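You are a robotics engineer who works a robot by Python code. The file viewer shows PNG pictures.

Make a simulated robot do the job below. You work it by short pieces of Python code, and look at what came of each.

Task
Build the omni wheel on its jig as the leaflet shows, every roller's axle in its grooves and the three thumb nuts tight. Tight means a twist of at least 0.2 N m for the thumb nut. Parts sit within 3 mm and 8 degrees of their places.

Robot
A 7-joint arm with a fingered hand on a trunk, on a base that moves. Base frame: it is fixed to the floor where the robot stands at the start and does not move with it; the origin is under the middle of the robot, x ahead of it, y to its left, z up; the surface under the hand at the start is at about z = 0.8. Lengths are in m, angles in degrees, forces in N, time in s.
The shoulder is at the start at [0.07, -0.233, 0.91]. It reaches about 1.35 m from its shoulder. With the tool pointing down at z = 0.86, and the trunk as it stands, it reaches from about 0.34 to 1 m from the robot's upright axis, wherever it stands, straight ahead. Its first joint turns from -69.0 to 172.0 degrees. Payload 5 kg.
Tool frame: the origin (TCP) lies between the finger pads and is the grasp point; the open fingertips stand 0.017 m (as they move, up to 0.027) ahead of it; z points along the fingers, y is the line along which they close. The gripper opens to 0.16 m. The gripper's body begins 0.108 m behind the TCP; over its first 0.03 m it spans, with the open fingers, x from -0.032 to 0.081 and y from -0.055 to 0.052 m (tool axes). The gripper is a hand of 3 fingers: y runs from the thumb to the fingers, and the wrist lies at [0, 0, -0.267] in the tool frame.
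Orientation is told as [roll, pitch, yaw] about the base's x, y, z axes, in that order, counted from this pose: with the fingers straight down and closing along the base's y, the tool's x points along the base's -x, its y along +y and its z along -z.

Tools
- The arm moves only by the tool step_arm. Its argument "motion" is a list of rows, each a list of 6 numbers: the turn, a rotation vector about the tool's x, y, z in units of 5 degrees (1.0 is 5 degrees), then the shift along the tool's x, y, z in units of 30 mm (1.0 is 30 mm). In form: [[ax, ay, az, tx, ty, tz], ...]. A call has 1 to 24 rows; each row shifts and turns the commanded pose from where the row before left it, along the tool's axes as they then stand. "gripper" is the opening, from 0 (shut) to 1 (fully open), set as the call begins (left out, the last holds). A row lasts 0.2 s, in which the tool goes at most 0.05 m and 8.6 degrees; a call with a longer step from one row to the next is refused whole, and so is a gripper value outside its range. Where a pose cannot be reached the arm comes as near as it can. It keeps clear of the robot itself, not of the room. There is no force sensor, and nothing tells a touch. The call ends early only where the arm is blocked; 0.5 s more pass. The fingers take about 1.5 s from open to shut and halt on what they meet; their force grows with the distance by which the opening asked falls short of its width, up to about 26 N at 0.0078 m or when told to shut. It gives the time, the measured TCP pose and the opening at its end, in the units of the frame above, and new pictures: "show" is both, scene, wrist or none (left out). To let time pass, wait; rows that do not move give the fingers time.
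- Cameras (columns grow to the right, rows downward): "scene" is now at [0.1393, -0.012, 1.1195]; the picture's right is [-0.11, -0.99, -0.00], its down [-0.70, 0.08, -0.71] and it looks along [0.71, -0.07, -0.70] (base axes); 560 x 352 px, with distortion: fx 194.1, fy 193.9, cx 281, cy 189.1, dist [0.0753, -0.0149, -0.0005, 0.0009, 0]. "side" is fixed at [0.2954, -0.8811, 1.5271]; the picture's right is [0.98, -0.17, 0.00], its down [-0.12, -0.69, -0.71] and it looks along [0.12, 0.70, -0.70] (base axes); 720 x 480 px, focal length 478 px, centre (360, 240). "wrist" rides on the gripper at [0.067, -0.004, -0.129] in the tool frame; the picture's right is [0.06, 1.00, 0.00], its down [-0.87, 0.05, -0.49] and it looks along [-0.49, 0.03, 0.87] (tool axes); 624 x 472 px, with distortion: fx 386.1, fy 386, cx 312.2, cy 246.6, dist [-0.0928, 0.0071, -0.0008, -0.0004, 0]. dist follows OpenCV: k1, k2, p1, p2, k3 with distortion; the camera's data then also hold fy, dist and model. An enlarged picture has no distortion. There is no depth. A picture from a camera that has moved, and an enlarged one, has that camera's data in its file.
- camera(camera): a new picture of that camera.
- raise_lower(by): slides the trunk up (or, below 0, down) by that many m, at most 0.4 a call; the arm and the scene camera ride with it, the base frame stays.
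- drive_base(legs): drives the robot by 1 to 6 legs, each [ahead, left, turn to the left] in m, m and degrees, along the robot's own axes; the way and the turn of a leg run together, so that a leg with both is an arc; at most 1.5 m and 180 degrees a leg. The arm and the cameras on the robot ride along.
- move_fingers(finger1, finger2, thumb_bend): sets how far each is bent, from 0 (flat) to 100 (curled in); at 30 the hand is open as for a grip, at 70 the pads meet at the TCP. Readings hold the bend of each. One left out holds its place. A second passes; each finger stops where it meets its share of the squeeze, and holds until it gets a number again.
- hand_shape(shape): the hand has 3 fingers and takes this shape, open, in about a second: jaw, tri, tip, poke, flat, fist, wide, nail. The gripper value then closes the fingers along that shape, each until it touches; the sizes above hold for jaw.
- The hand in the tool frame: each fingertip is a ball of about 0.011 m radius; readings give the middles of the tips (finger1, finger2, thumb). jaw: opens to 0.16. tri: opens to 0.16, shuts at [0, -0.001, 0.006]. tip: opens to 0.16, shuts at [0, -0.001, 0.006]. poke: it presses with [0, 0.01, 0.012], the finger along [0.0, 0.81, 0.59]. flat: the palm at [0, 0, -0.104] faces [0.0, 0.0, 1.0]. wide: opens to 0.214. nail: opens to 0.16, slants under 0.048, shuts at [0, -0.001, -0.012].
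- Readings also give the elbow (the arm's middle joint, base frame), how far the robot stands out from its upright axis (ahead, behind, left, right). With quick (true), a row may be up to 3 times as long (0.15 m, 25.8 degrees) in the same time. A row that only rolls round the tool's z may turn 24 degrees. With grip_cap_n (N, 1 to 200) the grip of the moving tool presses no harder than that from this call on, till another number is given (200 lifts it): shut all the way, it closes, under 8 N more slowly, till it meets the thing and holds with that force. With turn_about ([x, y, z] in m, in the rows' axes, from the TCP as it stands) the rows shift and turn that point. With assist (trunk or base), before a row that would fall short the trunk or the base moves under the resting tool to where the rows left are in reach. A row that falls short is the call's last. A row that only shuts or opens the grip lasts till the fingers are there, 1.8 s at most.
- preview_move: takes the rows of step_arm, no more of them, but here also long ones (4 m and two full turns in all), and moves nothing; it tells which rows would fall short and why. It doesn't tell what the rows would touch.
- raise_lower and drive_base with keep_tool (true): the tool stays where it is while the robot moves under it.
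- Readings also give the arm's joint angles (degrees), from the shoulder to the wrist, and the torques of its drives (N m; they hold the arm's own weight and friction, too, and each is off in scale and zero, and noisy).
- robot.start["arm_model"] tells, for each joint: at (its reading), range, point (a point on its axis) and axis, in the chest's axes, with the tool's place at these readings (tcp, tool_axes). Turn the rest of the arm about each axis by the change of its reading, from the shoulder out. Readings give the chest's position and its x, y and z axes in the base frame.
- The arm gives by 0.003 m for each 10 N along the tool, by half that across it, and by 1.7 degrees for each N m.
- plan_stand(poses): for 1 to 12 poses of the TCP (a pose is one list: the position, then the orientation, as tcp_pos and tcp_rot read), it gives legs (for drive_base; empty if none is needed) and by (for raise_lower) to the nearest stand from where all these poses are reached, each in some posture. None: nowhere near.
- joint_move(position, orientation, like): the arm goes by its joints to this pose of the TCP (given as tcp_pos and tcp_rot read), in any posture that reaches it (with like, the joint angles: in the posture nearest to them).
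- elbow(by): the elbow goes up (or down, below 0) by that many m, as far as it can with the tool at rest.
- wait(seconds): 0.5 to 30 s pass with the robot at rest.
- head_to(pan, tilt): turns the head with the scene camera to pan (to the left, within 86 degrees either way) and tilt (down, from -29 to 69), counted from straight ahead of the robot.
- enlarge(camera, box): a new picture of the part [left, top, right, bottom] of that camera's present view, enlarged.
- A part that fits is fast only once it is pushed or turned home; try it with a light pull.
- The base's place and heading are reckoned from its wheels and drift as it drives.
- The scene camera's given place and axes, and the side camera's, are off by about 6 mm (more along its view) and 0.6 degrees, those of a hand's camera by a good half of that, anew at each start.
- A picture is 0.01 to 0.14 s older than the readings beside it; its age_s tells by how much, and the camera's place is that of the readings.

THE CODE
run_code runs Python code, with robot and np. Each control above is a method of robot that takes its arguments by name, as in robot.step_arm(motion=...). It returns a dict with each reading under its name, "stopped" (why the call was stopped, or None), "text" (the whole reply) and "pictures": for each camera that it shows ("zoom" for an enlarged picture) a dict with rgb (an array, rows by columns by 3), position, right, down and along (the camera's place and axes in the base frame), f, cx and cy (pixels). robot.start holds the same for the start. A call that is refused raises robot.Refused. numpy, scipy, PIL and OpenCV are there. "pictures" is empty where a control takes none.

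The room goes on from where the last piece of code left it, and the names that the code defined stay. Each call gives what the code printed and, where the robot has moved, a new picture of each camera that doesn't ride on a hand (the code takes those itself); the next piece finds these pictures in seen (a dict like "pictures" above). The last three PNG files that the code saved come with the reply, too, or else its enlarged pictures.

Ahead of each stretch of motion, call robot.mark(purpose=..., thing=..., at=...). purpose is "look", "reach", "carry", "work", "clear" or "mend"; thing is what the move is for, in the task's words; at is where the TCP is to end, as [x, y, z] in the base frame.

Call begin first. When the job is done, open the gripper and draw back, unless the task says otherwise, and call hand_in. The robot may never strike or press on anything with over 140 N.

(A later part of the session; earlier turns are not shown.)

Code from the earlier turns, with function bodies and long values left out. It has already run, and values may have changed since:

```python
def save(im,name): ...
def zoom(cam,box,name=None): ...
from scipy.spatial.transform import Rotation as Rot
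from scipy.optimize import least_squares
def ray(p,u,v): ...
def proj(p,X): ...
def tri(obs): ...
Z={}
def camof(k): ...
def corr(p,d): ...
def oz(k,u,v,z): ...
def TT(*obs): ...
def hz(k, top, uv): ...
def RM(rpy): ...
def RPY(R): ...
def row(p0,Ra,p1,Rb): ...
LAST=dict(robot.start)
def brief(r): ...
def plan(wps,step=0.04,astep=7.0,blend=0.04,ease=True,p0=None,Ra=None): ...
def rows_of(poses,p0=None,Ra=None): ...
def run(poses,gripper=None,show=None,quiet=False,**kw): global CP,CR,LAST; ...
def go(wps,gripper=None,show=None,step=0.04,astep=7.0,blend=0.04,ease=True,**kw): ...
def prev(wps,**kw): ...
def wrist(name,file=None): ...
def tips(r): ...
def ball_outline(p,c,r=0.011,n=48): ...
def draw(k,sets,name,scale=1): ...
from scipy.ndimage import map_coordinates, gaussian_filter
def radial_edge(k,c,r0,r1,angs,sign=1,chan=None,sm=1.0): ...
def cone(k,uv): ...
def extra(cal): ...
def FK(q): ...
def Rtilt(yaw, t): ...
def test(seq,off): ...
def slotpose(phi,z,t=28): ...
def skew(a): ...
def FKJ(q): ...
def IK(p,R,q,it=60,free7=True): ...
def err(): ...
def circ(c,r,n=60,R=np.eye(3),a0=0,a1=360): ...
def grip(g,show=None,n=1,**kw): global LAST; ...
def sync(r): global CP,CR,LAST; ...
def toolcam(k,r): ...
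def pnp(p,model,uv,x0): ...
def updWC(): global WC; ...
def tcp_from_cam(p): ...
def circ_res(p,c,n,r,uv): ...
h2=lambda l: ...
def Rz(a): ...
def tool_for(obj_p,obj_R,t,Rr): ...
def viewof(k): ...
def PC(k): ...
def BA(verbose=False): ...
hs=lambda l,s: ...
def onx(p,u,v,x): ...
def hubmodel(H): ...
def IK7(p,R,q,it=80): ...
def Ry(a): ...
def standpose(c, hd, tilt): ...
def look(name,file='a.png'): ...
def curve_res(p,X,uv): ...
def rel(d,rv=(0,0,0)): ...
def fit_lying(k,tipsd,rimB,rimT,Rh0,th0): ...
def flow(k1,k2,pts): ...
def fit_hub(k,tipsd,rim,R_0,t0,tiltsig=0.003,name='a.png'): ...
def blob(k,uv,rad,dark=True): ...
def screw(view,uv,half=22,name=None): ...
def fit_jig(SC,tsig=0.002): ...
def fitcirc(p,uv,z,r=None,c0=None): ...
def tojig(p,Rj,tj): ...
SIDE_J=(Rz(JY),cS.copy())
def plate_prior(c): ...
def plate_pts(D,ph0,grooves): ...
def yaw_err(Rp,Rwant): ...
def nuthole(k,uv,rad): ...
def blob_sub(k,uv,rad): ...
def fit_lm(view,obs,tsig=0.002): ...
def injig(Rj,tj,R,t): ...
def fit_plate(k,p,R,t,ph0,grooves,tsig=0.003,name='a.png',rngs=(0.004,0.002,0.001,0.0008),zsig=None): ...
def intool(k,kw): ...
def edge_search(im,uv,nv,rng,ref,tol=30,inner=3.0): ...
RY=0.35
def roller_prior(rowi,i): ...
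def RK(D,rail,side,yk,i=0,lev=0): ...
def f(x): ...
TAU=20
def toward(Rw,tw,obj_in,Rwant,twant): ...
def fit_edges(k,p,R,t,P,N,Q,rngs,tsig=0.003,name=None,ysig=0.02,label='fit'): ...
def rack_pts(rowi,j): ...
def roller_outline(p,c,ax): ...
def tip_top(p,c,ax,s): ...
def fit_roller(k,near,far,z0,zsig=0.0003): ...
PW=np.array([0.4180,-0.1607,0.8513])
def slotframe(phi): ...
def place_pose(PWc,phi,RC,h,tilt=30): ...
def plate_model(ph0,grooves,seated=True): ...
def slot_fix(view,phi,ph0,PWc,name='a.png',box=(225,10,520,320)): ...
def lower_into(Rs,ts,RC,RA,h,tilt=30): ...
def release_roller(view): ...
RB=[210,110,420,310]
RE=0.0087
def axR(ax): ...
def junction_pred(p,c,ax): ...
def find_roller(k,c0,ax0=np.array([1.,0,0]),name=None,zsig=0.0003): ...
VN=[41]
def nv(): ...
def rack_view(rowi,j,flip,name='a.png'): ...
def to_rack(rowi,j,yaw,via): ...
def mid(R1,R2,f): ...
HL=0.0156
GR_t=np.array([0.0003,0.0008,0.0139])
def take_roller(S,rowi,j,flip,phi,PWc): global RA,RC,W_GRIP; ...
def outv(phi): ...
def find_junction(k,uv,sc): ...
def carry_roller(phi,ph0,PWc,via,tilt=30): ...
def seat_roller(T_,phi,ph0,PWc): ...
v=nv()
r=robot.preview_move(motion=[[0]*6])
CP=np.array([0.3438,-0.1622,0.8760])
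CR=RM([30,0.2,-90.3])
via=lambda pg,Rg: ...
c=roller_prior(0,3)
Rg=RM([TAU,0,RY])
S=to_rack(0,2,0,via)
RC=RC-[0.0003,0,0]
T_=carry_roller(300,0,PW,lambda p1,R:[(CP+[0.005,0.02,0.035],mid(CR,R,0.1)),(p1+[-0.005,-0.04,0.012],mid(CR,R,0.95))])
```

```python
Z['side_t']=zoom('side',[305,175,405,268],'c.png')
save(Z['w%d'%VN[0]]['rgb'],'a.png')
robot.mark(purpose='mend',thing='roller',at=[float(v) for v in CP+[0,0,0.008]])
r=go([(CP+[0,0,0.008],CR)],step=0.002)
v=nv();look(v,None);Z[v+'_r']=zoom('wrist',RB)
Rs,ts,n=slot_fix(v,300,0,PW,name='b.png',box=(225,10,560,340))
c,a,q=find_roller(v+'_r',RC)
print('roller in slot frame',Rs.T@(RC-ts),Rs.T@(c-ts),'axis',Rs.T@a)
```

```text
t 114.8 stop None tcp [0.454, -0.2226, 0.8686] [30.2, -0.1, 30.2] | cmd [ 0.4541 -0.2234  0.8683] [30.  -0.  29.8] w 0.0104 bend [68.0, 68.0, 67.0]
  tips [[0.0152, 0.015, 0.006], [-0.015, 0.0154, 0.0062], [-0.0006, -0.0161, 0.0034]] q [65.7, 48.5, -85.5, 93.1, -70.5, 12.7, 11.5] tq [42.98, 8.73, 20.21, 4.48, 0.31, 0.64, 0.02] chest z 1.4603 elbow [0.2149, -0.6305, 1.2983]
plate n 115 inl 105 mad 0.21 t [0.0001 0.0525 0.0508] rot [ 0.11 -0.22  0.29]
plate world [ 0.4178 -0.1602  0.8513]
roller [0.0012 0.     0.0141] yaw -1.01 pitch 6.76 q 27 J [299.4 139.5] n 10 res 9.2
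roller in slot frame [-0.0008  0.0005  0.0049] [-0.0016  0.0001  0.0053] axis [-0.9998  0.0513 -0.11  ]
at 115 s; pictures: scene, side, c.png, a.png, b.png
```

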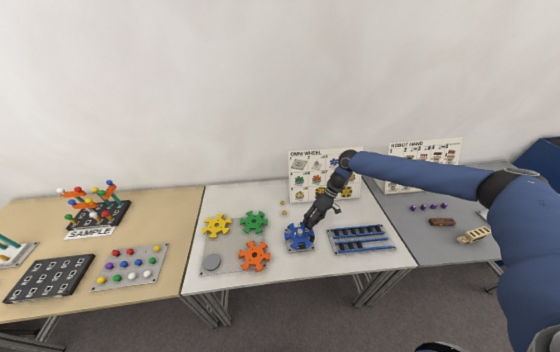

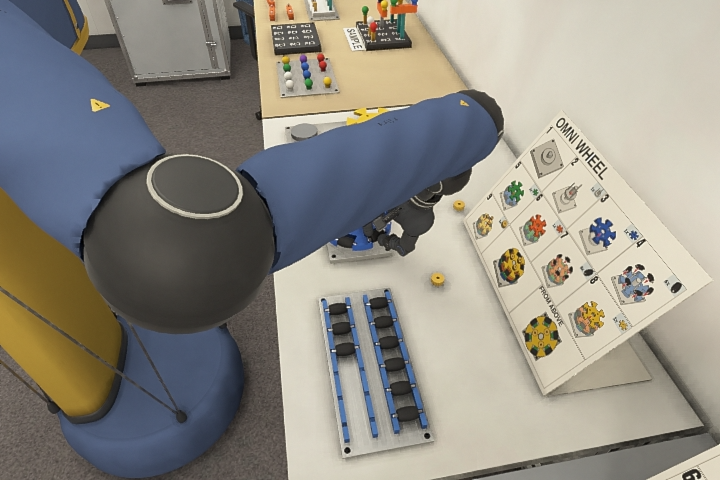

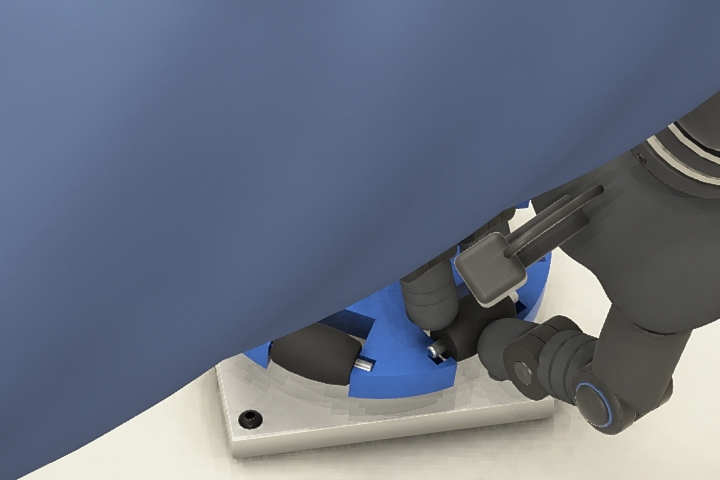

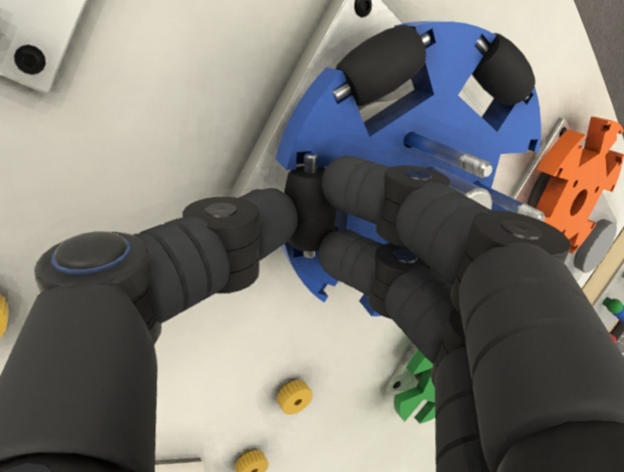

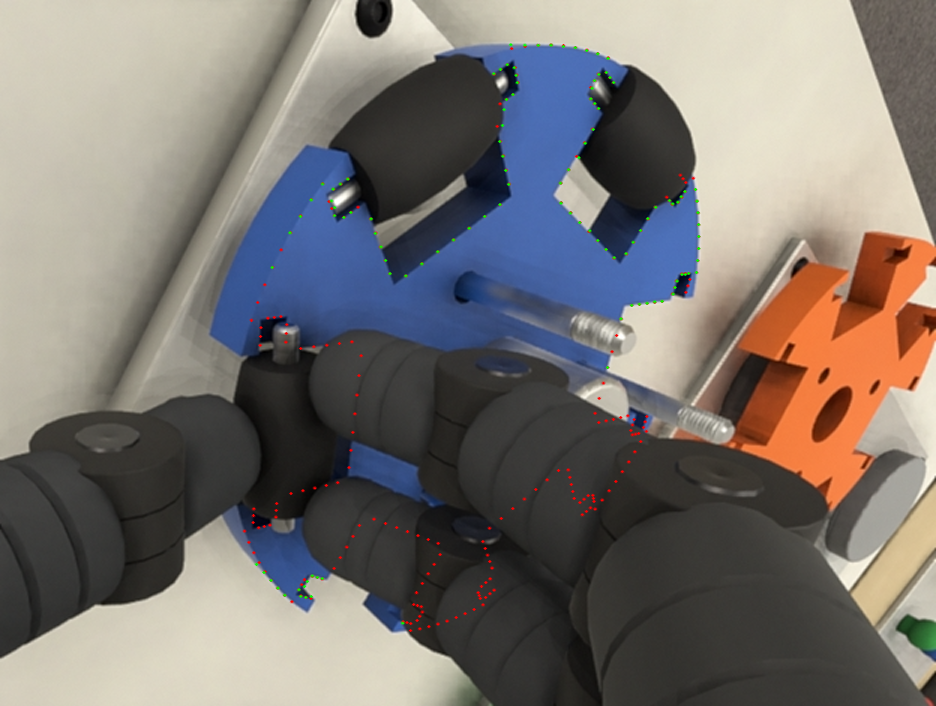

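```python
k='w%d_z'%VN[0];Z[k]=zoom('wrist',[255,140,365,275])
p=toolcam(k,None)
def groove_sets(p,Rs,ts):
    G=[]
    for sg in(-1,1):
        for a,b in (((0.0168,-0.0029),(0.0238,-0.0029)),((0.0238,-0.0029),(0.0238,0.0029)),((0.0238,0.0029),(0.0168,0.0029))):
            for f_ in np.linspace(0,1,6): G.append([sg*(a[0]+(b[0]-a[0])*f_),a[1]+(b[1]-a[1])*f_,0])
    return proj(p,np.array(G)@Rs.T+ts)
ax,R=axR(np.array([1,-0.02,0]))
draw(k,[groove_sets(p,Rs,ts),proj(p,np.vstack([circ(RC+ax*s_,r_,16,R) for s_,r_ in((0.0229,0.0018),(-0.0229,0.0018),(0.0222,0.0025),(-0.0222,0.0025))]))],'a.png',2)
```

```text
at 115 s; pictures: a.png
```

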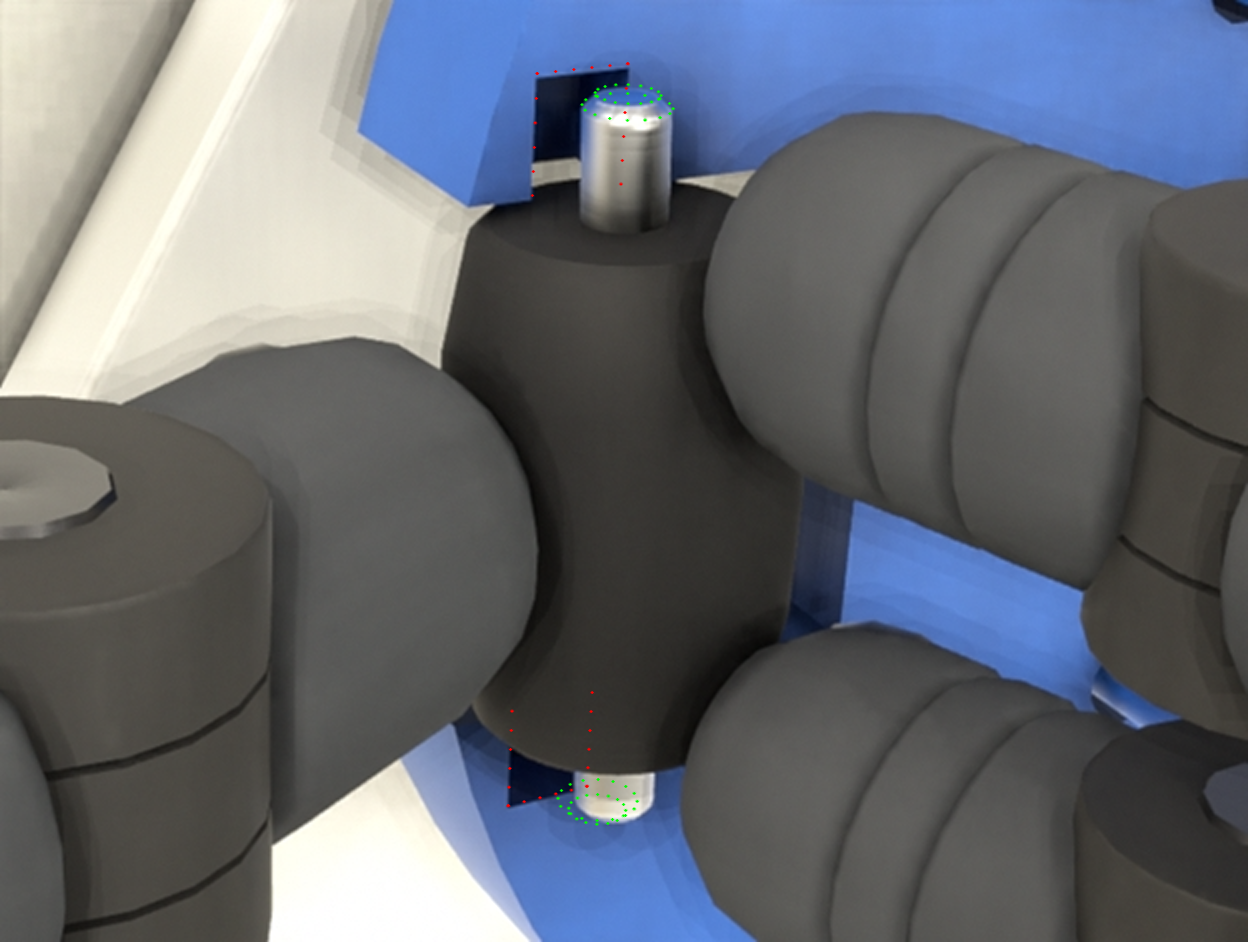

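```python
ZB=[255,140,365,275]
def axle_fit(k,c0,a0=np.array([1.,-0.01,0]),name=None):
    p=toolcam(k,None);im=gaussian_filter(Z[k]['rgb'].astype(float),(1,1,0));g=im.mean(2)
    gx=np.sqrt((np.gradient(im,axis=1)**2).sum(2));gx=np.sqrt(gx)
    def lateral(s0,s1,sh):
        X=np.array([c0+a0*s for s in np.linspace(s0,s1,9)]);U=proj(p,X)+sh
        w=np.array([0.0025*p['f']/((x-p['position'])@p['along']) for x in X]);mm=w.mean()/2.5
        ds=np.arange(-2,2.01,0.03)*mm
        sc=np.array([[map_coordinates(gx,[U[:,1],U[:,0]+d+sg*w],order=1).mean() for sg in(-1,1)] for d in ds])
        i=np.sqrt(sc.prod(1)).argmax();return U[4]+[ds[i],0],(s0+s1)/2,mm,np.sqrt(sc.prod(1))[i]
    # far silhouette of the barrel gives the axial place
    ax,R=axR(a0);U=proj(p,circ(c0-ax*HL,RE,180,R));ub,vb=U[U[:,1].argmax()];mm=p['f']/np.linalg.norm(c0-p['position'])/1000
    ys=np.arange(vb-2.5*mm,vb+2*mm,0.2);pr=np.mean([map_coordinates(g,[ys,np.full_like(ys,ub+d*mm)],order=1) for d in(-1,-.5,0,.5,1)],0)
    vf=ys[np.gradient(np.clip(pr,0,pr[:5].mean()+70)).argmax()];sh=np.array([0,vf-vb])
    (un,vn),sn,_,qn=lateral(0.0175,0.0215,sh);(uf,vf2),sf,_,qf=lateral(-0.0228,-0.0207,sh)
    def f(x):
        a=np.array([1,x[3],0]);a_,R=axR(a);U=proj(p,circ(x[:3]-a_*HL,RE,360,R))
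        return [proj(p,x[:3]+a*sn)[0,0]-un,proj(p,x[:3]+a*sf)[0,0]-uf,U[:,1].max()-vf,(x[2]-c0[2])/1e-5]
    s=least_squares(f,np.r_[c0,0],x_scale=0.001);c,a=s.x[:3],np.array([1,s.x[3],0])
    print('axle',c,'yaw',np.degrees(s.x[3]).round(2),'q',round(qn,1),round(qf,1))
    return c,a
def axle_sets(p,c,a):
    ax,R=axR(a);return proj(p,np.vstack([circ(c+ax*s_,r_,16,R) for s_,r_ in((0.0229,0.0018),(-0.0229,0.0018),(0.0222,0.0025),(-0.0222,0.0025),(HL,0.0025))]))
print(fit_roller(k,h2([(626,86)])[0],h2([(614,822)])[0],RC[2],1e-5))
c,a=axle_fit(k,RC)
for kk,z in (('w35_r',0.0144),('w38_r',0.0154),('w39_r',0.0154),('w%d_r'%(VN[0]-2),RC[2]),('w%d_r'%(VN[0]-1),RC[2])): axle_fit(kk,np.array([0.0003,0.0003,z]))
draw(k,[groove_sets(p,Rs,ts),axle_sets(p,c,a)],'a.png',1.5)
print(Rs.T@(c-ts),Rs.T@a)
```

```text
roller [0.0004 0.0006 0.0146] yaw -2.54 res [ 0.  -0.7 -0.   0.9  0.  -0.5]
(array([0.0004, 0.0006, 0.0146]), array([ 1.    , -0.0443, -0.0026]))
axle [0.0009 0.0006 0.0146] yaw -2.58 q 6.3 7.1
axle [0.0007 0.0004 0.0144] yaw -0.28 q 5.0 4.7
axle [0.0008 0.0011 0.0154] yaw -3.54 q 4.0 2.7
axle [0.0008 0.0003 0.0154] yaw -1.24 q 4.1 5.7
axle [0.0006 0.0004 0.0146] yaw -1.7 q 4.1 5.9
axle [0.0007 0.0009 0.0146] yaw -2.87 q 4.7 6.4
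[-0.0013  0.0009  0.0051] [-1.0003 -0.0319 -0.0218]
at 115 s; pictures: a.png
```

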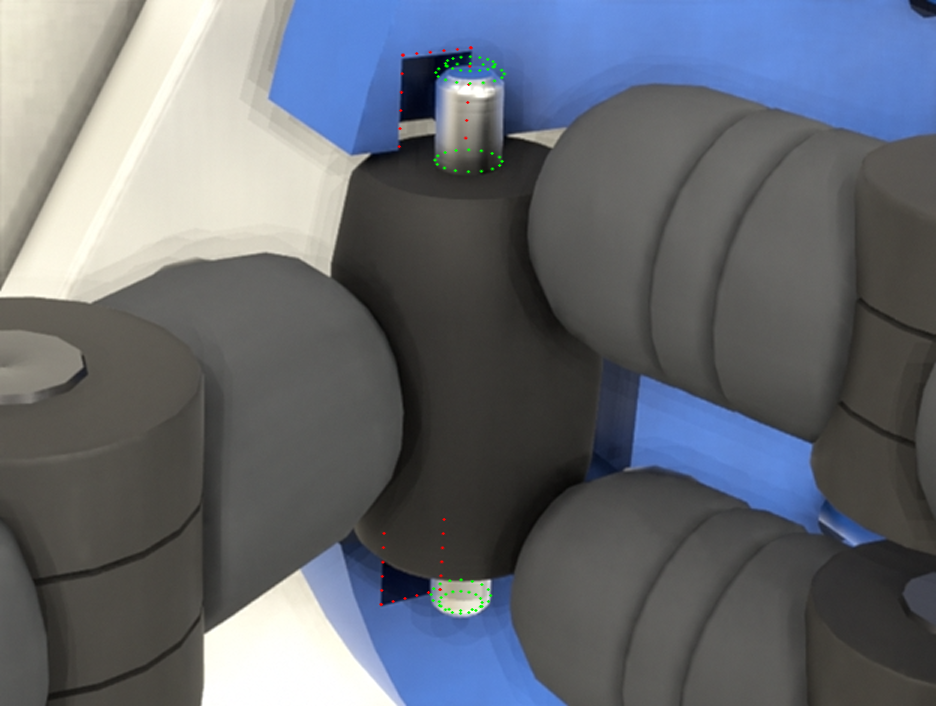

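```python
XB=np.array([0.0004,0,0])
RC,RA=c-XB,a
def align_to(Rs,ts,RC,RA,h):
    a=RA/np.linalg.norm(RA);b=-Rs[:,0];w=np.cross(a,b);dR=Rot.from_rotvec(w).as_matrix()
    return CP+CR@(ts+Rs@[0,0,h]-dR@RC),CR@dR
def measure_slot(phi,ph0,PWc,name='a.png'):
    global RC,RA
    v=nv();look(v,None);k=v+'_z';Z[k]=zoom('wrist',ZB)
    Rs,ts,n=slot_fix(v,phi,ph0,PWc,name=None,box=(225,10,560,340))
    c,a=axle_fit(k,RC+XB,RA);c=c-XB
    if np.linalg.norm(c-RC)<0.0012 and abs(a[1]-RA[1])<0.04: RC,RA=c,a
    else: print('   axle fit not taken')
    tp,tR=tcp_from_cam(Z[v]);tilt=np.degrees(np.arccos((tR@Rs)[2,2]))
    d=Rs.T@(RC-ts);ax=Rs.T@RA;print('roller in slot',d,'axis',ax,'plate tilt',round(tilt,2))
    p=toolcam(k,None)
    if name: draw(k,[groove_sets(p,Rs,ts),axle_sets(p,RC,RA)],name,1.3)
    return Rs,ts,n,d,ax,tilt
go([align_to(Rs,ts,RC,RA,0.0042)])
M=measure_slot(300,0,PW)
```

```text
t 115.4 stop None tcp [0.4553, -0.2221, 0.8696] [30.1, 0.9, 28.1] | cmd [ 0.4553 -0.2237  0.8674] [30.   1.2 28. ] w 0.0104 bend [68.0, 68.0, 67.0]
  tips [[0.0152, 0.015, 0.006], [-0.015, 0.0154, 0.0062], [-0.0006, -0.0161, 0.0034]] q [65.5, 48.5, -85.2, 92.9, -70.7, 12.5, 13.7] tq [42.77, 7.97, 21.13, 5.67, 0.4, 0.41, -0.03] chest z 1.4603 elbow [0.2147, -0.6268, 1.2976]
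plate n 118 inl 107 mad 0.19 t [0.0035 0.0533 0.0507] rot [ 0.07 -0.08  0.49]
plate world [ 0.4187 -0.1614  0.851 ]
axle [0.001  0.0006 0.0146] yaw -2.87 q 5.4 6.6
roller in slot [-0.      0.0002  0.0047] axis [-1.0012  0.0028 -0.006 ] plate tilt 0.11
at 115 s; pictures: scene, side, a.png
```

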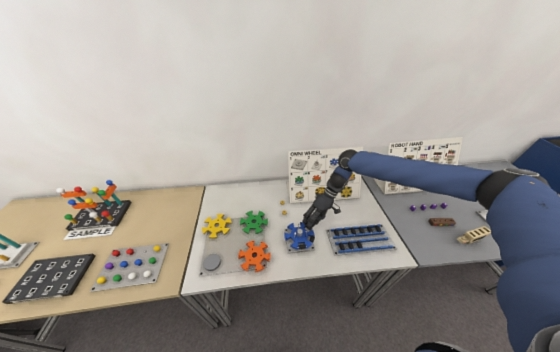

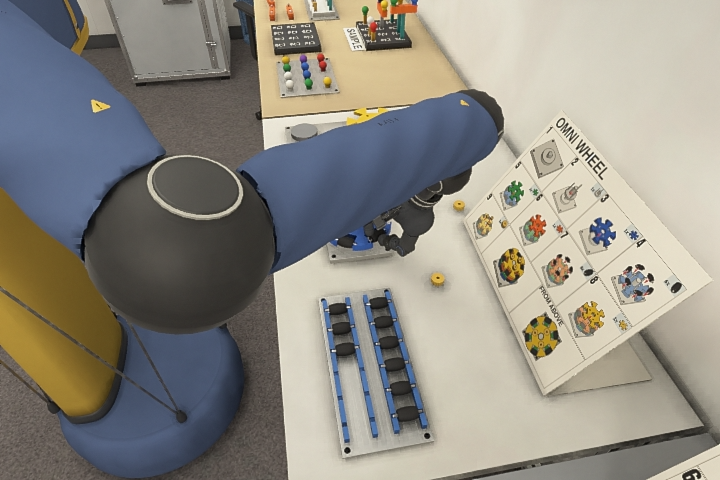

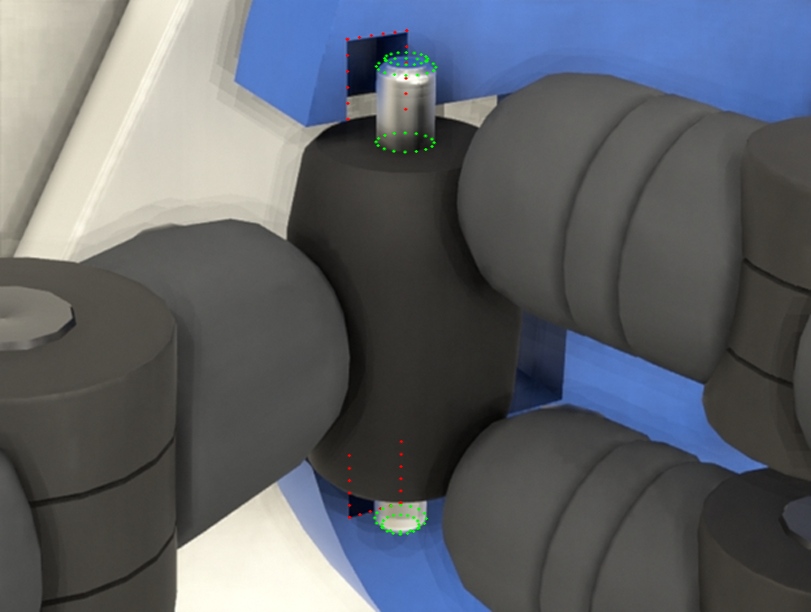

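```python
robot.mark(purpose='carry',thing='roller',at=[float(v) for v in CP+[0,0,-0.006]])
go([align_to(M[0],M[1],RC,RA,-0.0014)],step=0.003)
M=measure_slot(300,0,PW)
```

```text
t 116.3 stop None tcp [0.4554, -0.2229, 0.8615] [29.9, 1.3, 28.3] | cmd [ 0.4555 -0.2238  0.8612] [30.   1.6 28.1] w 0.0103 bend [68.0, 68.0, 67.0]
  tips [[0.0152, 0.015, 0.006], [-0.015, 0.0154, 0.0062], [-0.0006, -0.0161, 0.0034]] q [65.4, 48.0, -85.5, 92.3, -70.7, 12.3, 13.5] tq [43.75, 9.24, 21.08, 6.03, 0.48, 0.57, 0.03] chest z 1.4603 elbow [0.2188, -0.627, 1.2951]
plate n 118 inl 110 mad 0.2 t [0.0038 0.0571 0.045 ] rot [ 0.15 -0.15  0.69]
plate world [ 0.418  -0.1596  0.8523]
axle [0.0009 0.0002 0.0146] yaw 1.26 q 4.7 3.8
   axle fit not taken
roller in slot [-0.     -0.0003 -0.0018] axis [-1.0012  0.0057  0.0011] plate tilt 0.21
at 116 s; pictures: scene, side, a.png
```

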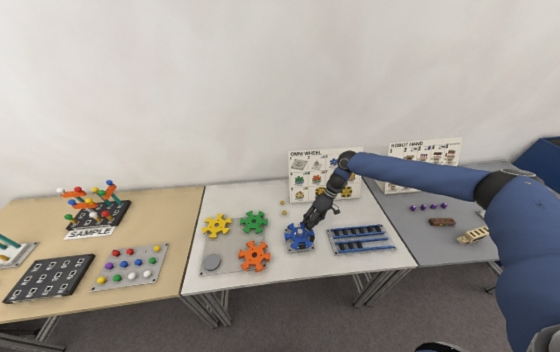

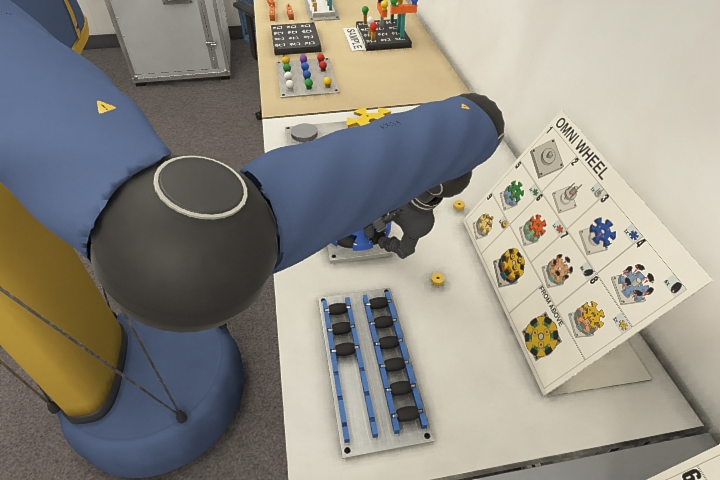

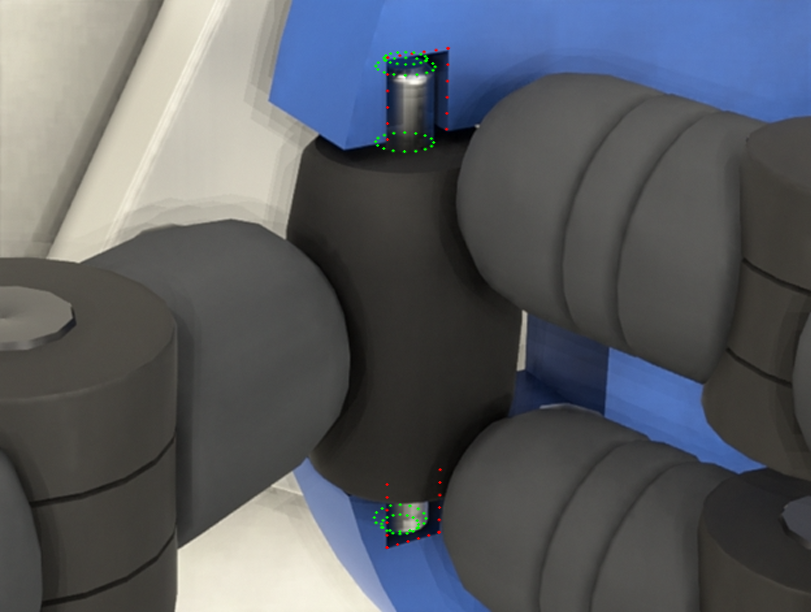

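```python
release_roller(nv())
via=lambda pg,Rg:[(CP+[-0.015,-0.05,0.02],RM([25,0,75])),(pg+[0.01,0.0,0.06],RM([21,0,165]))]
c=roller_prior(0,0);Rg=RM([TAU,0,180+RY]);prev(via(c-Rg@GR_t,Rg)+[(c-Rg@GR_t,Rg)],step=0.045,astep=8,blend=0.05)
S=to_rack(0,5,180,via)
```

```text
t 118.6 stop None tcp [0.458, -0.227, 0.893] [29.8, 1.3, 28.3] | cmd [ 0.4578 -0.2282  0.8912] [30.   1.6 28.1] w 0.0224 bend [64.0, 64.0, 65.0]
  tips [[0.0144, 0.0213, 0.0062], [-0.0155, 0.0222, 0.0065], [-0.0003, -0.023, 0.0052]] q [66.8, 49.1, -84.4, 94.0, -72.5, 13.1, 14.7] tq [43.37, 9.94, 21.86, 5.9, 0.19, 0.7, -0.08] chest z 1.4603 elbow [0.2147, -0.6322, 1.3091]
21 every row is in reach
fingertips at the last pose, as now bent (base frame): [[0.366, -0.371, 0.834], [0.336, -0.371, 0.834], [0.35, -0.328, 0.82]]
t 123.3 stop None tcp [0.3493, -0.349, 0.8597] [19.7, 0.0, -179.7] | cmd [ 0.3501 -0.3489  0.8585] [  20.     0.  -179.6] w 0.0262 bend [63.0, 63.0, 64.0]
  tips [[0.0152, 0.0241, 0.007], [-0.015, 0.024, 0.0064], [0.0005, -0.0251, 0.0044]] q [94.7, 36.6, -135.3, 117.4, -69.7, -19.6, -100.5] tq [42.19, -0.96, 14.51, 4.34, -1.25, -0.74, -0.15] chest z 1.4618 elbow [0.317, -0.5487, 1.4745]
rack n 135 inl 131 mad 0.25 t [ 0.0009 -0.0066  0.0375] rot [-0.11 -0.03 -0.13]
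rack world off [-0.0012  0.0004  0.002 ]
roller [ 0.0014 -0.0073  0.0385] yaw -0.08 pitch 0.82 q 35 J [286.9 149.7] n 12 res 0.7
roller in rack [-0.0004 -0.0003 -0.0011]
at 123 s; pictures: scene, side, c.png, a.png, b.png
```

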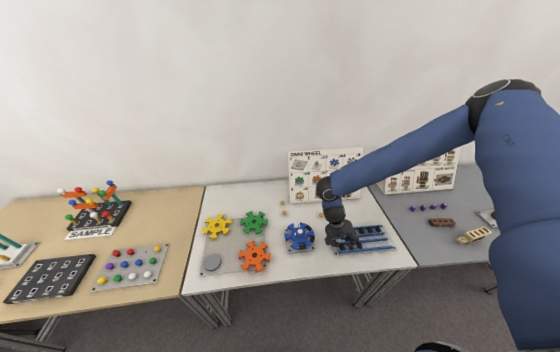

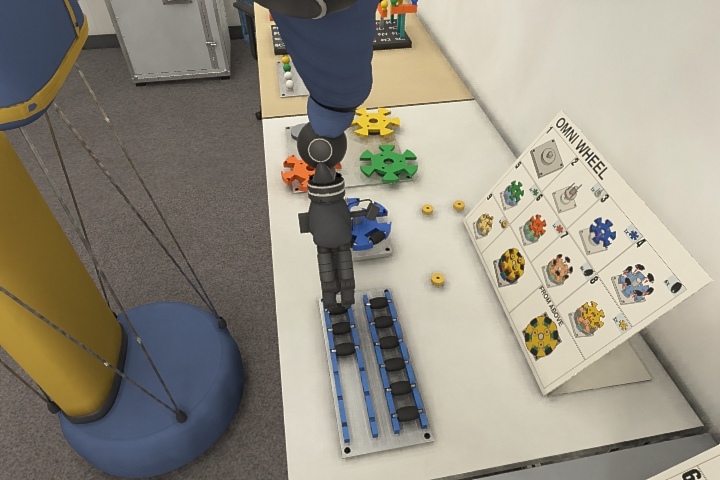

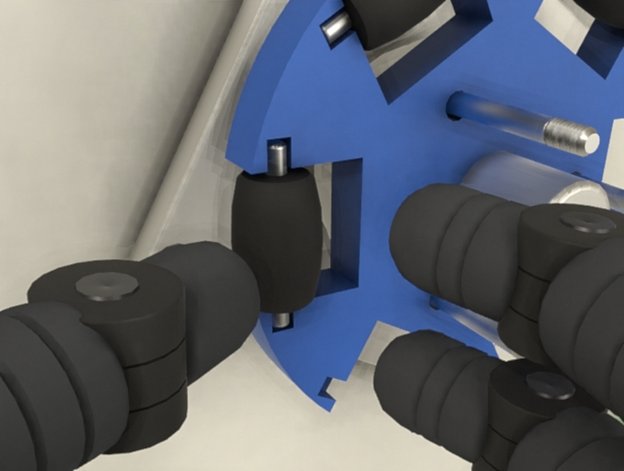

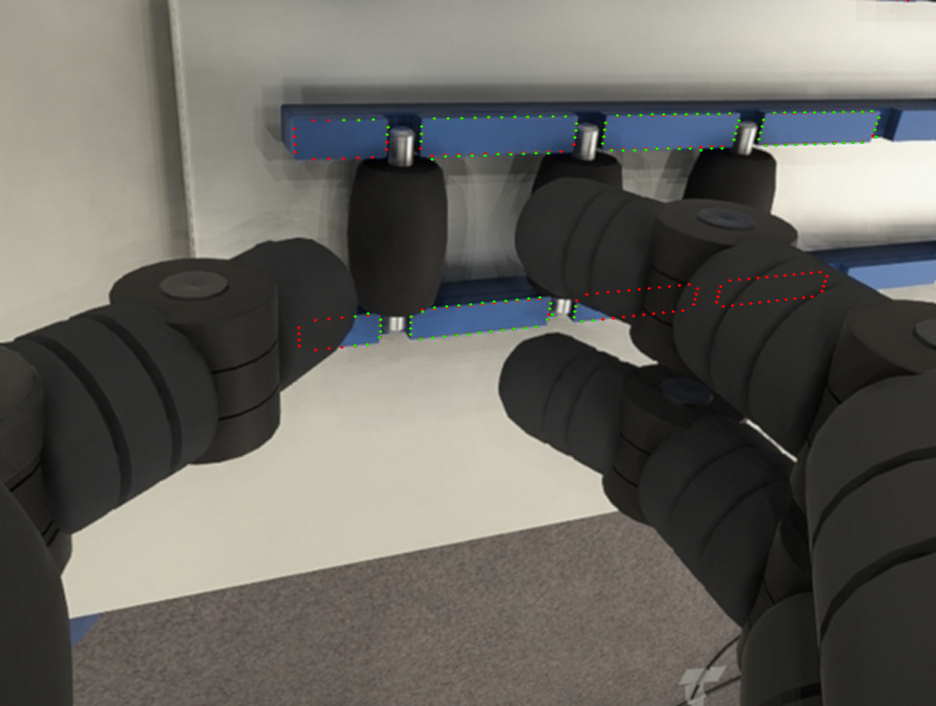

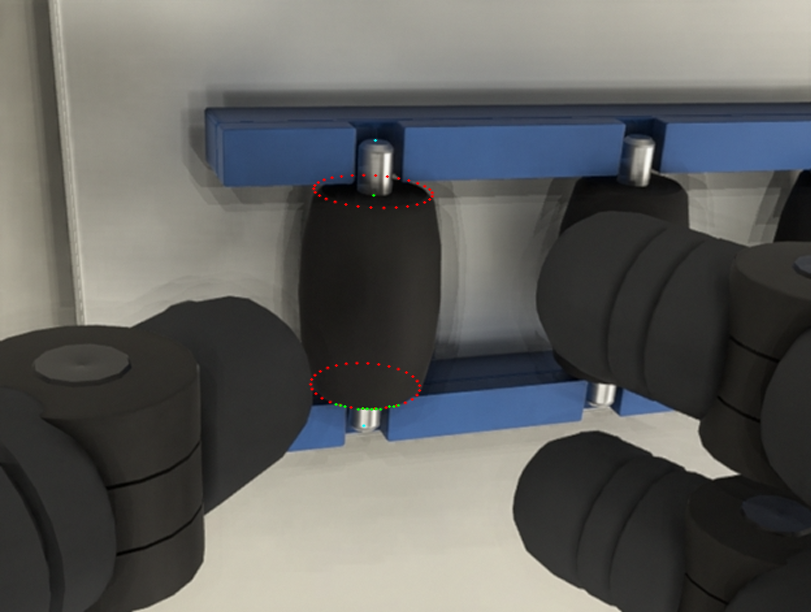

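```python
GR_t=np.array([0.0004,0.0008,0.0136])
def in_hand():
    global RC,RA
    k='w%d_zz'%VN[0];Z[k]=zoom('wrist',ZB);c,a=axle_fit(k,RC,np.array([1,RA[1],0]))
    if np.linalg.norm(c-RC)<0.001: RC,RA=c-XB,a
    else: RC,RA=RC-XB,np.array([1,RA[1],0]);print('   kept first fit')
def carry2(phi,ph0,PWc,via,tilt=30):
    p1,R1_=place_pose(PWc,phi,RC,0.016,tilt)
    go(via(p1,R1_)+[(p1,R1_)],step=0.035,astep=8,blend=0.04)
    assert abs(LAST['grip_width']-W_GRIP)<0.0015
    M=measure_slot(phi,ph0,PWc,name=None);assert M[2]>50 and np.abs(M[3][:2]).max()<0.005
    pf,Rf=align_to(M[0],M[1],RC,RA,0.0042)
    go([(pf+[0,0,0.005],Rf),(pf,Rf)],step=0.005,blend=0.002,quiet=True)
    return measure_slot(phi,ph0,PWc,name='b.png')
def seat2(M,phi,ph0,PWc):
    assert M[2]>50 and M[5]<1 and np.abs(M[3][:2]).max()<0.0015
    pf,Rf=align_to(M[0],M[1],RC,RA,-0.0014)
    go([(pf+[0,0,0.0046],Rf),(pf,Rf)],step=0.003,blend=0.0005,ease=False,quiet=True)
    M=measure_slot(phi,ph0,PWc)
    ok=M[5]<1 and abs(M[3][1])<0.0011 and abs(M[3][0])<0.0012 and M[3][2]<-0.0002
    print('seated',ok);return M,ok
take_roller(S,0,5,True,0,PW);in_hand()
M=carry2(0,0,PW,lambda p1,R:[(CP+[0.01,0.005,0.035],mid(CR,R,0.1)),(p1+[0.01,-0.06,0.015],mid(CR,R,0.9))])
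```

```text
rack n 106 inl 103 mad 0.33 t [-0.0006  0.001   0.0141] rot [-0.27 -0.05 -0.13]
rack world off [-0.001   0.0002 -0.0005]
left to go [ 0.0006  0.0001 -0.0014]
rack n 99 inl 95 mad 0.41 t [-0.0001  0.0017  0.0135] rot [-0.25 -0.04 -0.2 ]
rack world off [-0.0015  0.0005  0.0002]
left to go [ 0.0001  0.0005 -0.0006]
rack n 99 inl 95 mad 0.4 t [-0.0001  0.0015  0.0133] rot [-0.2  -0.06 -0.22]
rack world off [-0.0014  0.0006  0.0003]
left to go [ 0.0001  0.0002 -0.0004]
t 126.4 stop None tcp [0.3512, -0.3506, 0.8329] [20.6, 0.4, -179.7] | cmd [ 0.3505 -0.3503  0.8305] [  20.4   -0.1 -179.8] w 0.0106 bend [66.0, 67.0, 66.0]
  tips [[0.0151, 0.0164, 0.0087], [-0.0156, 0.0156, 0.0069], [0.0012, -0.0206, 0.0045]] q [91.0, 37.2, -132.5, 115.4, -71.8, -21.7, -101.1] tq [41.27, -1.54, 15.49, 2.8, 0.81, -0.39, -0.24] chest z 1.4575 elbow [0.3122, -0.5536, 1.4404]
roller [ 0.0019 -0.0004  0.0136] yaw -0.18 pitch 6.02 q 35 J [298.9 138.8] n 12 res 5.3
t 127.6 stop None tcp [0.3508, -0.3496, 0.8434] [20.1, 0.1, -179.7] | cmd [ 0.3505 -0.3503  0.8425] [  20.4   -0.1 -179.8] w 0.0095 bend [68.0, 68.0, 67.0]
  tips [[0.0154, 0.0139, 0.0074], [-0.0151, 0.0129, 0.0048], [-0.0006, -0.019, 0.0049]] q [91.8, 37.7, -132.1, 116.2, -72.2, -21.0, -101.2] tq [42.72, -1.6, 15.39, 4.91, -1.3, -0.47, -0.2] chest z 1.457 elbow [0.3136, -0.5551, 1.4483]
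roller [ 0.0012 -0.0008  0.0148] yaw -2.35 pitch 1.1 q 41 J [292.5 145.5] n 15 res 1.4
width 0.0106 0.0095
axle [0.0012 0.0001 0.0148] yaw -4.81 q 5.6 4.7
t 130.8 stop None tcp [0.4883, -0.1598, 0.8812] [29.9, 0.1, 90.4] | cmd [ 0.4894 -0.1595  0.88  ] [30.   0.  90.3] w 0.0119 bend [68.0, 68.0, 66.0]
  tips [[0.015, 0.0119, 0.0071], [-0.0151, 0.0129, 0.0048], [0.0005, -0.0174, 0.0039]] q [89.7, 19.9, -124.3, 77.6, -73.4, 31.5, -36.4] tq [57.45, -0.38, 18.53, -2.27, -0.87, 0.41, -0.09] chest z 1.4614 elbow [0.3857, -0.3966, 1.4371]
Traceback (most recent call last):
  File "code107", line 24, in <module>
    M=carry2(0,0,PW,lambda p1,R:[(CP+[0.01,0.005,0.035],mid(CR,R,0.1)),(p1+[0.01,-0.06,0.015],mid(CR,R,0.9))])
  File "code107", line 11, in carry2
    assert abs(LAST['grip_width']-W_GRIP)<0.0015
           ^^^^^^^^^^^^^^^^^^^^^^^^^^^^^^^^^^^^^
AssertionError
at 131 s; pictures: scene, side, a.png
```

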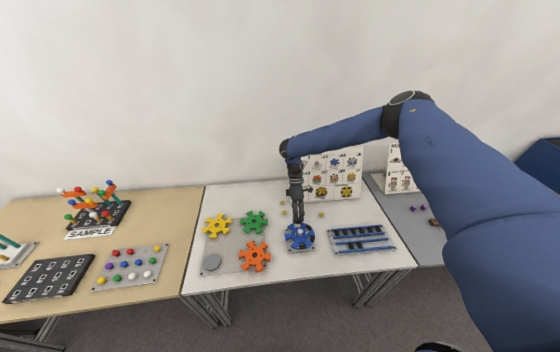

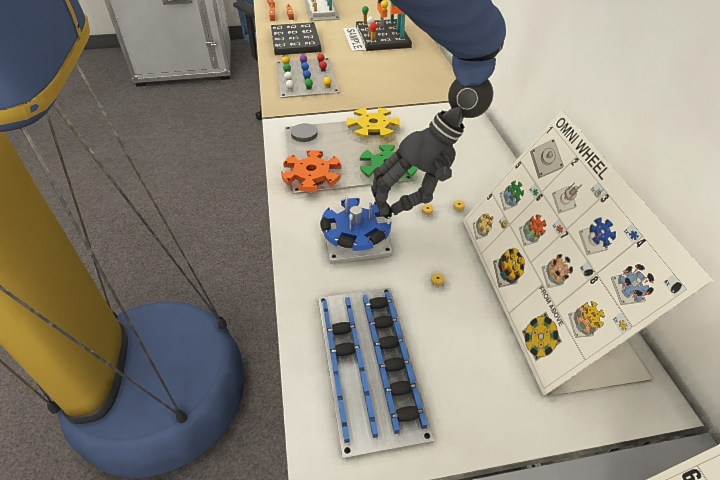

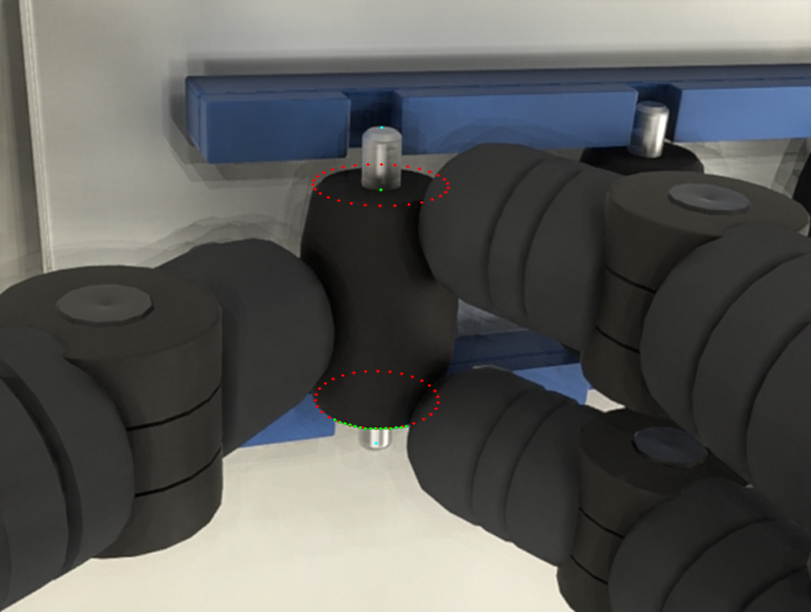

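```python
v=nv();look(v,None);Z[v+'_r']=zoom('wrist',RB,'a.png');Z[v+'_z']=zoom('wrist',ZB,'b.png')
Z['side_t']=zoom('side',[360,185,415,230],'c.png')
```

```text
at 131 s; pictures: a.png, b.png, c.png
```

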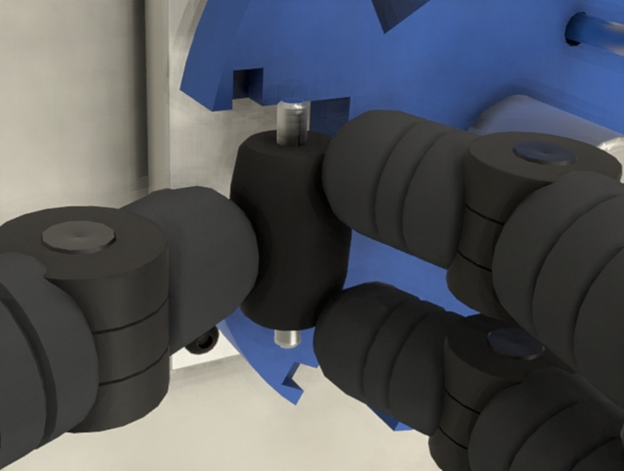

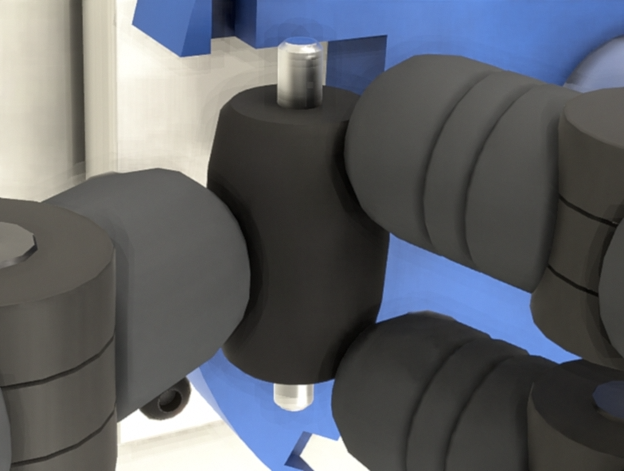

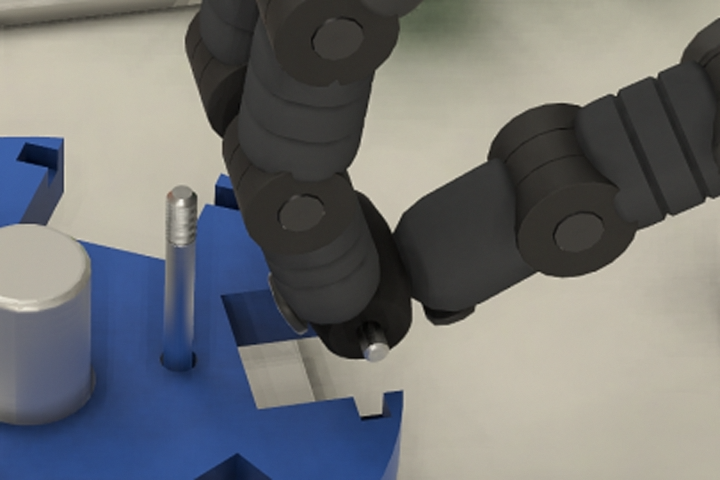

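```python
print(fit_roller(v+'_z',(299.5,37),(293.5,411),RC[2],1))
RC,RA=fit_roller(v+'_z',(299.5,37),(293.5,411),RC[2],1e-5);RA[2]=0
M=measure_slot(0,0,PW,name='a.png');Rs,ts=M[:2]
Z['side_u']=zoom('side',[305,175,405,268])
sj=tojig(PC('side_u'),*SIDE_J);Rq,tq,n=fit_edges('side_u',sj,np.eye(3),np.array([0.0007,0.0009,0.0382]),*plate_model(0,True),(0.002,0.001,0.0007),label='side plate')
# keep the side fit on the known height: slide along the view ray
dv=tq-sj['position'];tq=tq+dv*(0.0388-tq[2])/dv[2]
Rsl,o=slotframe(0);ss=tojig(tojig(PC('side_t'),*SIDE_J),Rq@Rsl,tq+Rq@o)
pw=tojig(toolcam(v+'_z',None),Rs,ts)
far=Rs.T@(RC-RA*0.0229-ts);print('far tip by wrist',far,'in side',proj(ss,far))
print('two views',tri([(ss,376,351),(pw,*proj(pw,far)[0])]))
```

```text
roller [ 0.001  -0.001   0.0134] yaw -2.27 res [-0.  0.  0. -0. -0.  0.]
(array([ 0.001 , -0.001 ,  0.0134]), array([ 1.    , -0.0396,  0.    ]))
roller [ 0.0004 -0.001   0.0148] yaw -2.27 res [-0.   1.3  0.  -1.7 -0.   0.9]
plate n 125 inl 113 mad 0.24 t [0.0016 0.0457 0.0608] rot [0.14 0.05 0.5 ]
plate world [ 0.4181 -0.1595  0.8519]
axle [ 0.0008 -0.001   0.0148] yaw -2.15 q 4.3 5.8
roller in slot [0.0006 0.0004 0.0165] axis [-1.0003 -0.0226 -0.016 ] plate tilt 0.15
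side plate n 186 inl 177 mad 0.14 t [ 0.0004 -0.0016  0.0405] rot [0.   0.06 0.82]
far tip by wrist [0.0236 0.0009 0.0169] in side [[318.1503 194.6766]]
two views (array([ 0.0135, -0.0023,  0.004 ]), [0.0164, 0.0164])
at 131 s; pictures: a.png
```

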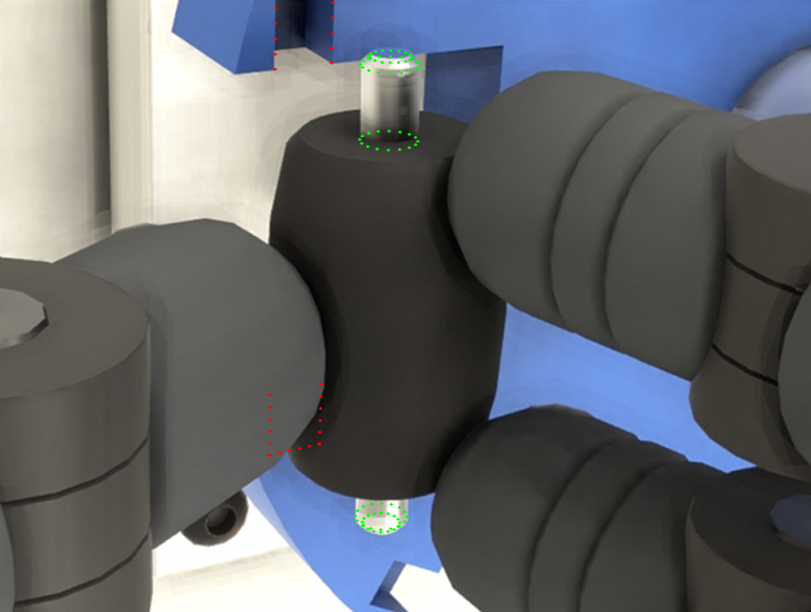

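```python
near=Rs.T@(RC+RA*0.0229-ts);print('near tip by wrist',near,'in side',proj(ss,near))
print('two views',tri([(ss,376,351),(pw,*proj(pw,near)[0])]))
```

```text
near tip by wrist [-0.0223 -0.0001  0.0162] in side [[377.5388 350.9105]]
two views (array([-0.0221,  0.0001,  0.016 ]), [0.0001, 0.0001])
at 131 s; pictures: none, as the robot has not moved
```

```python
def hover2(M,phi,ph0,PWc):
    assert M[2]>50 and np.abs(M[3][:2]).max()<0.005
    pf,Rf=align_to(M[0],M[1],RC,RA,0.0042)
    go([(pf+[0,0,0.005],Rf),(pf,Rf)],step=0.005,blend=0.002,quiet=True)
    return measure_slot(phi,ph0,PWc,name='b.png')
def carry2(phi,ph0,PWc,via,tilt=30):
    p1,R1_=place_pose(PWc,phi,RC,0.016,tilt)
    go(via(p1,R1_)+[(p1,R1_)],step=0.035,astep=8,blend=0.04)
    assert LAST['grip_width']>0.007
    M=measure_slot(phi,ph0,PWc,name='b.png');assert AXLE_OK
    return hover2(M,phi,ph0,PWc)
def measure_slot(phi,ph0,PWc,name='a.png'):
    global RC,RA,AXLE_OK
    v=nv();look(v,None);k=v+'_z';Z[k]=zoom('wrist',ZB)
    Rs,ts,n=slot_fix(v,phi,ph0,PWc,name=None,box=(225,10,560,340))
    d=Rs.T@(RC-ts)
    if d[2]>0.002:
        c,a=axle_fit(k,RC+XB,RA);c=c-XB;AXLE_OK=np.linalg.norm(c-RC)<0.0012 and abs(a[1]-RA[1])<0.04
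        if AXLE_OK: RC,RA=c,a
        else: print('   axle fit not taken')
    tp,tR=tcp_from_cam(Z[v]);tilt=np.degrees(np.arccos((tR@Rs)[2,2]))
    d=Rs.T@(RC-ts);ax=Rs.T@RA;print('roller in slot',d,'axis',ax,'plate tilt',round(tilt,2))
    p=toolcam(k,None)
    if name: draw(k,[groove_sets(p,Rs,ts),axle_sets(p,RC,RA)],name,1.3)
    return Rs,ts,n,d,ax,tilt
M=hover2(M,0,0,PW)
M,ok=seat2(M,0,0,PW)
```

```text
plate n 115 inl 105 mad 0.23 t [0.0028 0.0527 0.0505] rot [ 0.14 -0.    0.57]
plate world [ 0.4187 -0.1596  0.8512]
axle [ 0.0008 -0.001   0.0148] yaw -2.1 q 5.8 6.3
roller in slot [ 0.0005 -0.0005  0.0044] axis [-1.0007  0.0004 -0.0006] plate tilt 0.14
plate n 121 inl 108 mad 0.26 t [0.0021 0.0557 0.0449] rot [0.13 0.03 0.59]
plate world [ 0.4173 -0.1596  0.8512]
roller in slot [-0.0004 -0.0003 -0.0019] axis [-1.0007  0.0008 -0.0009] plate tilt 0.13
seated True
at 133 s; pictures: scene, side, b.png, a.png
```

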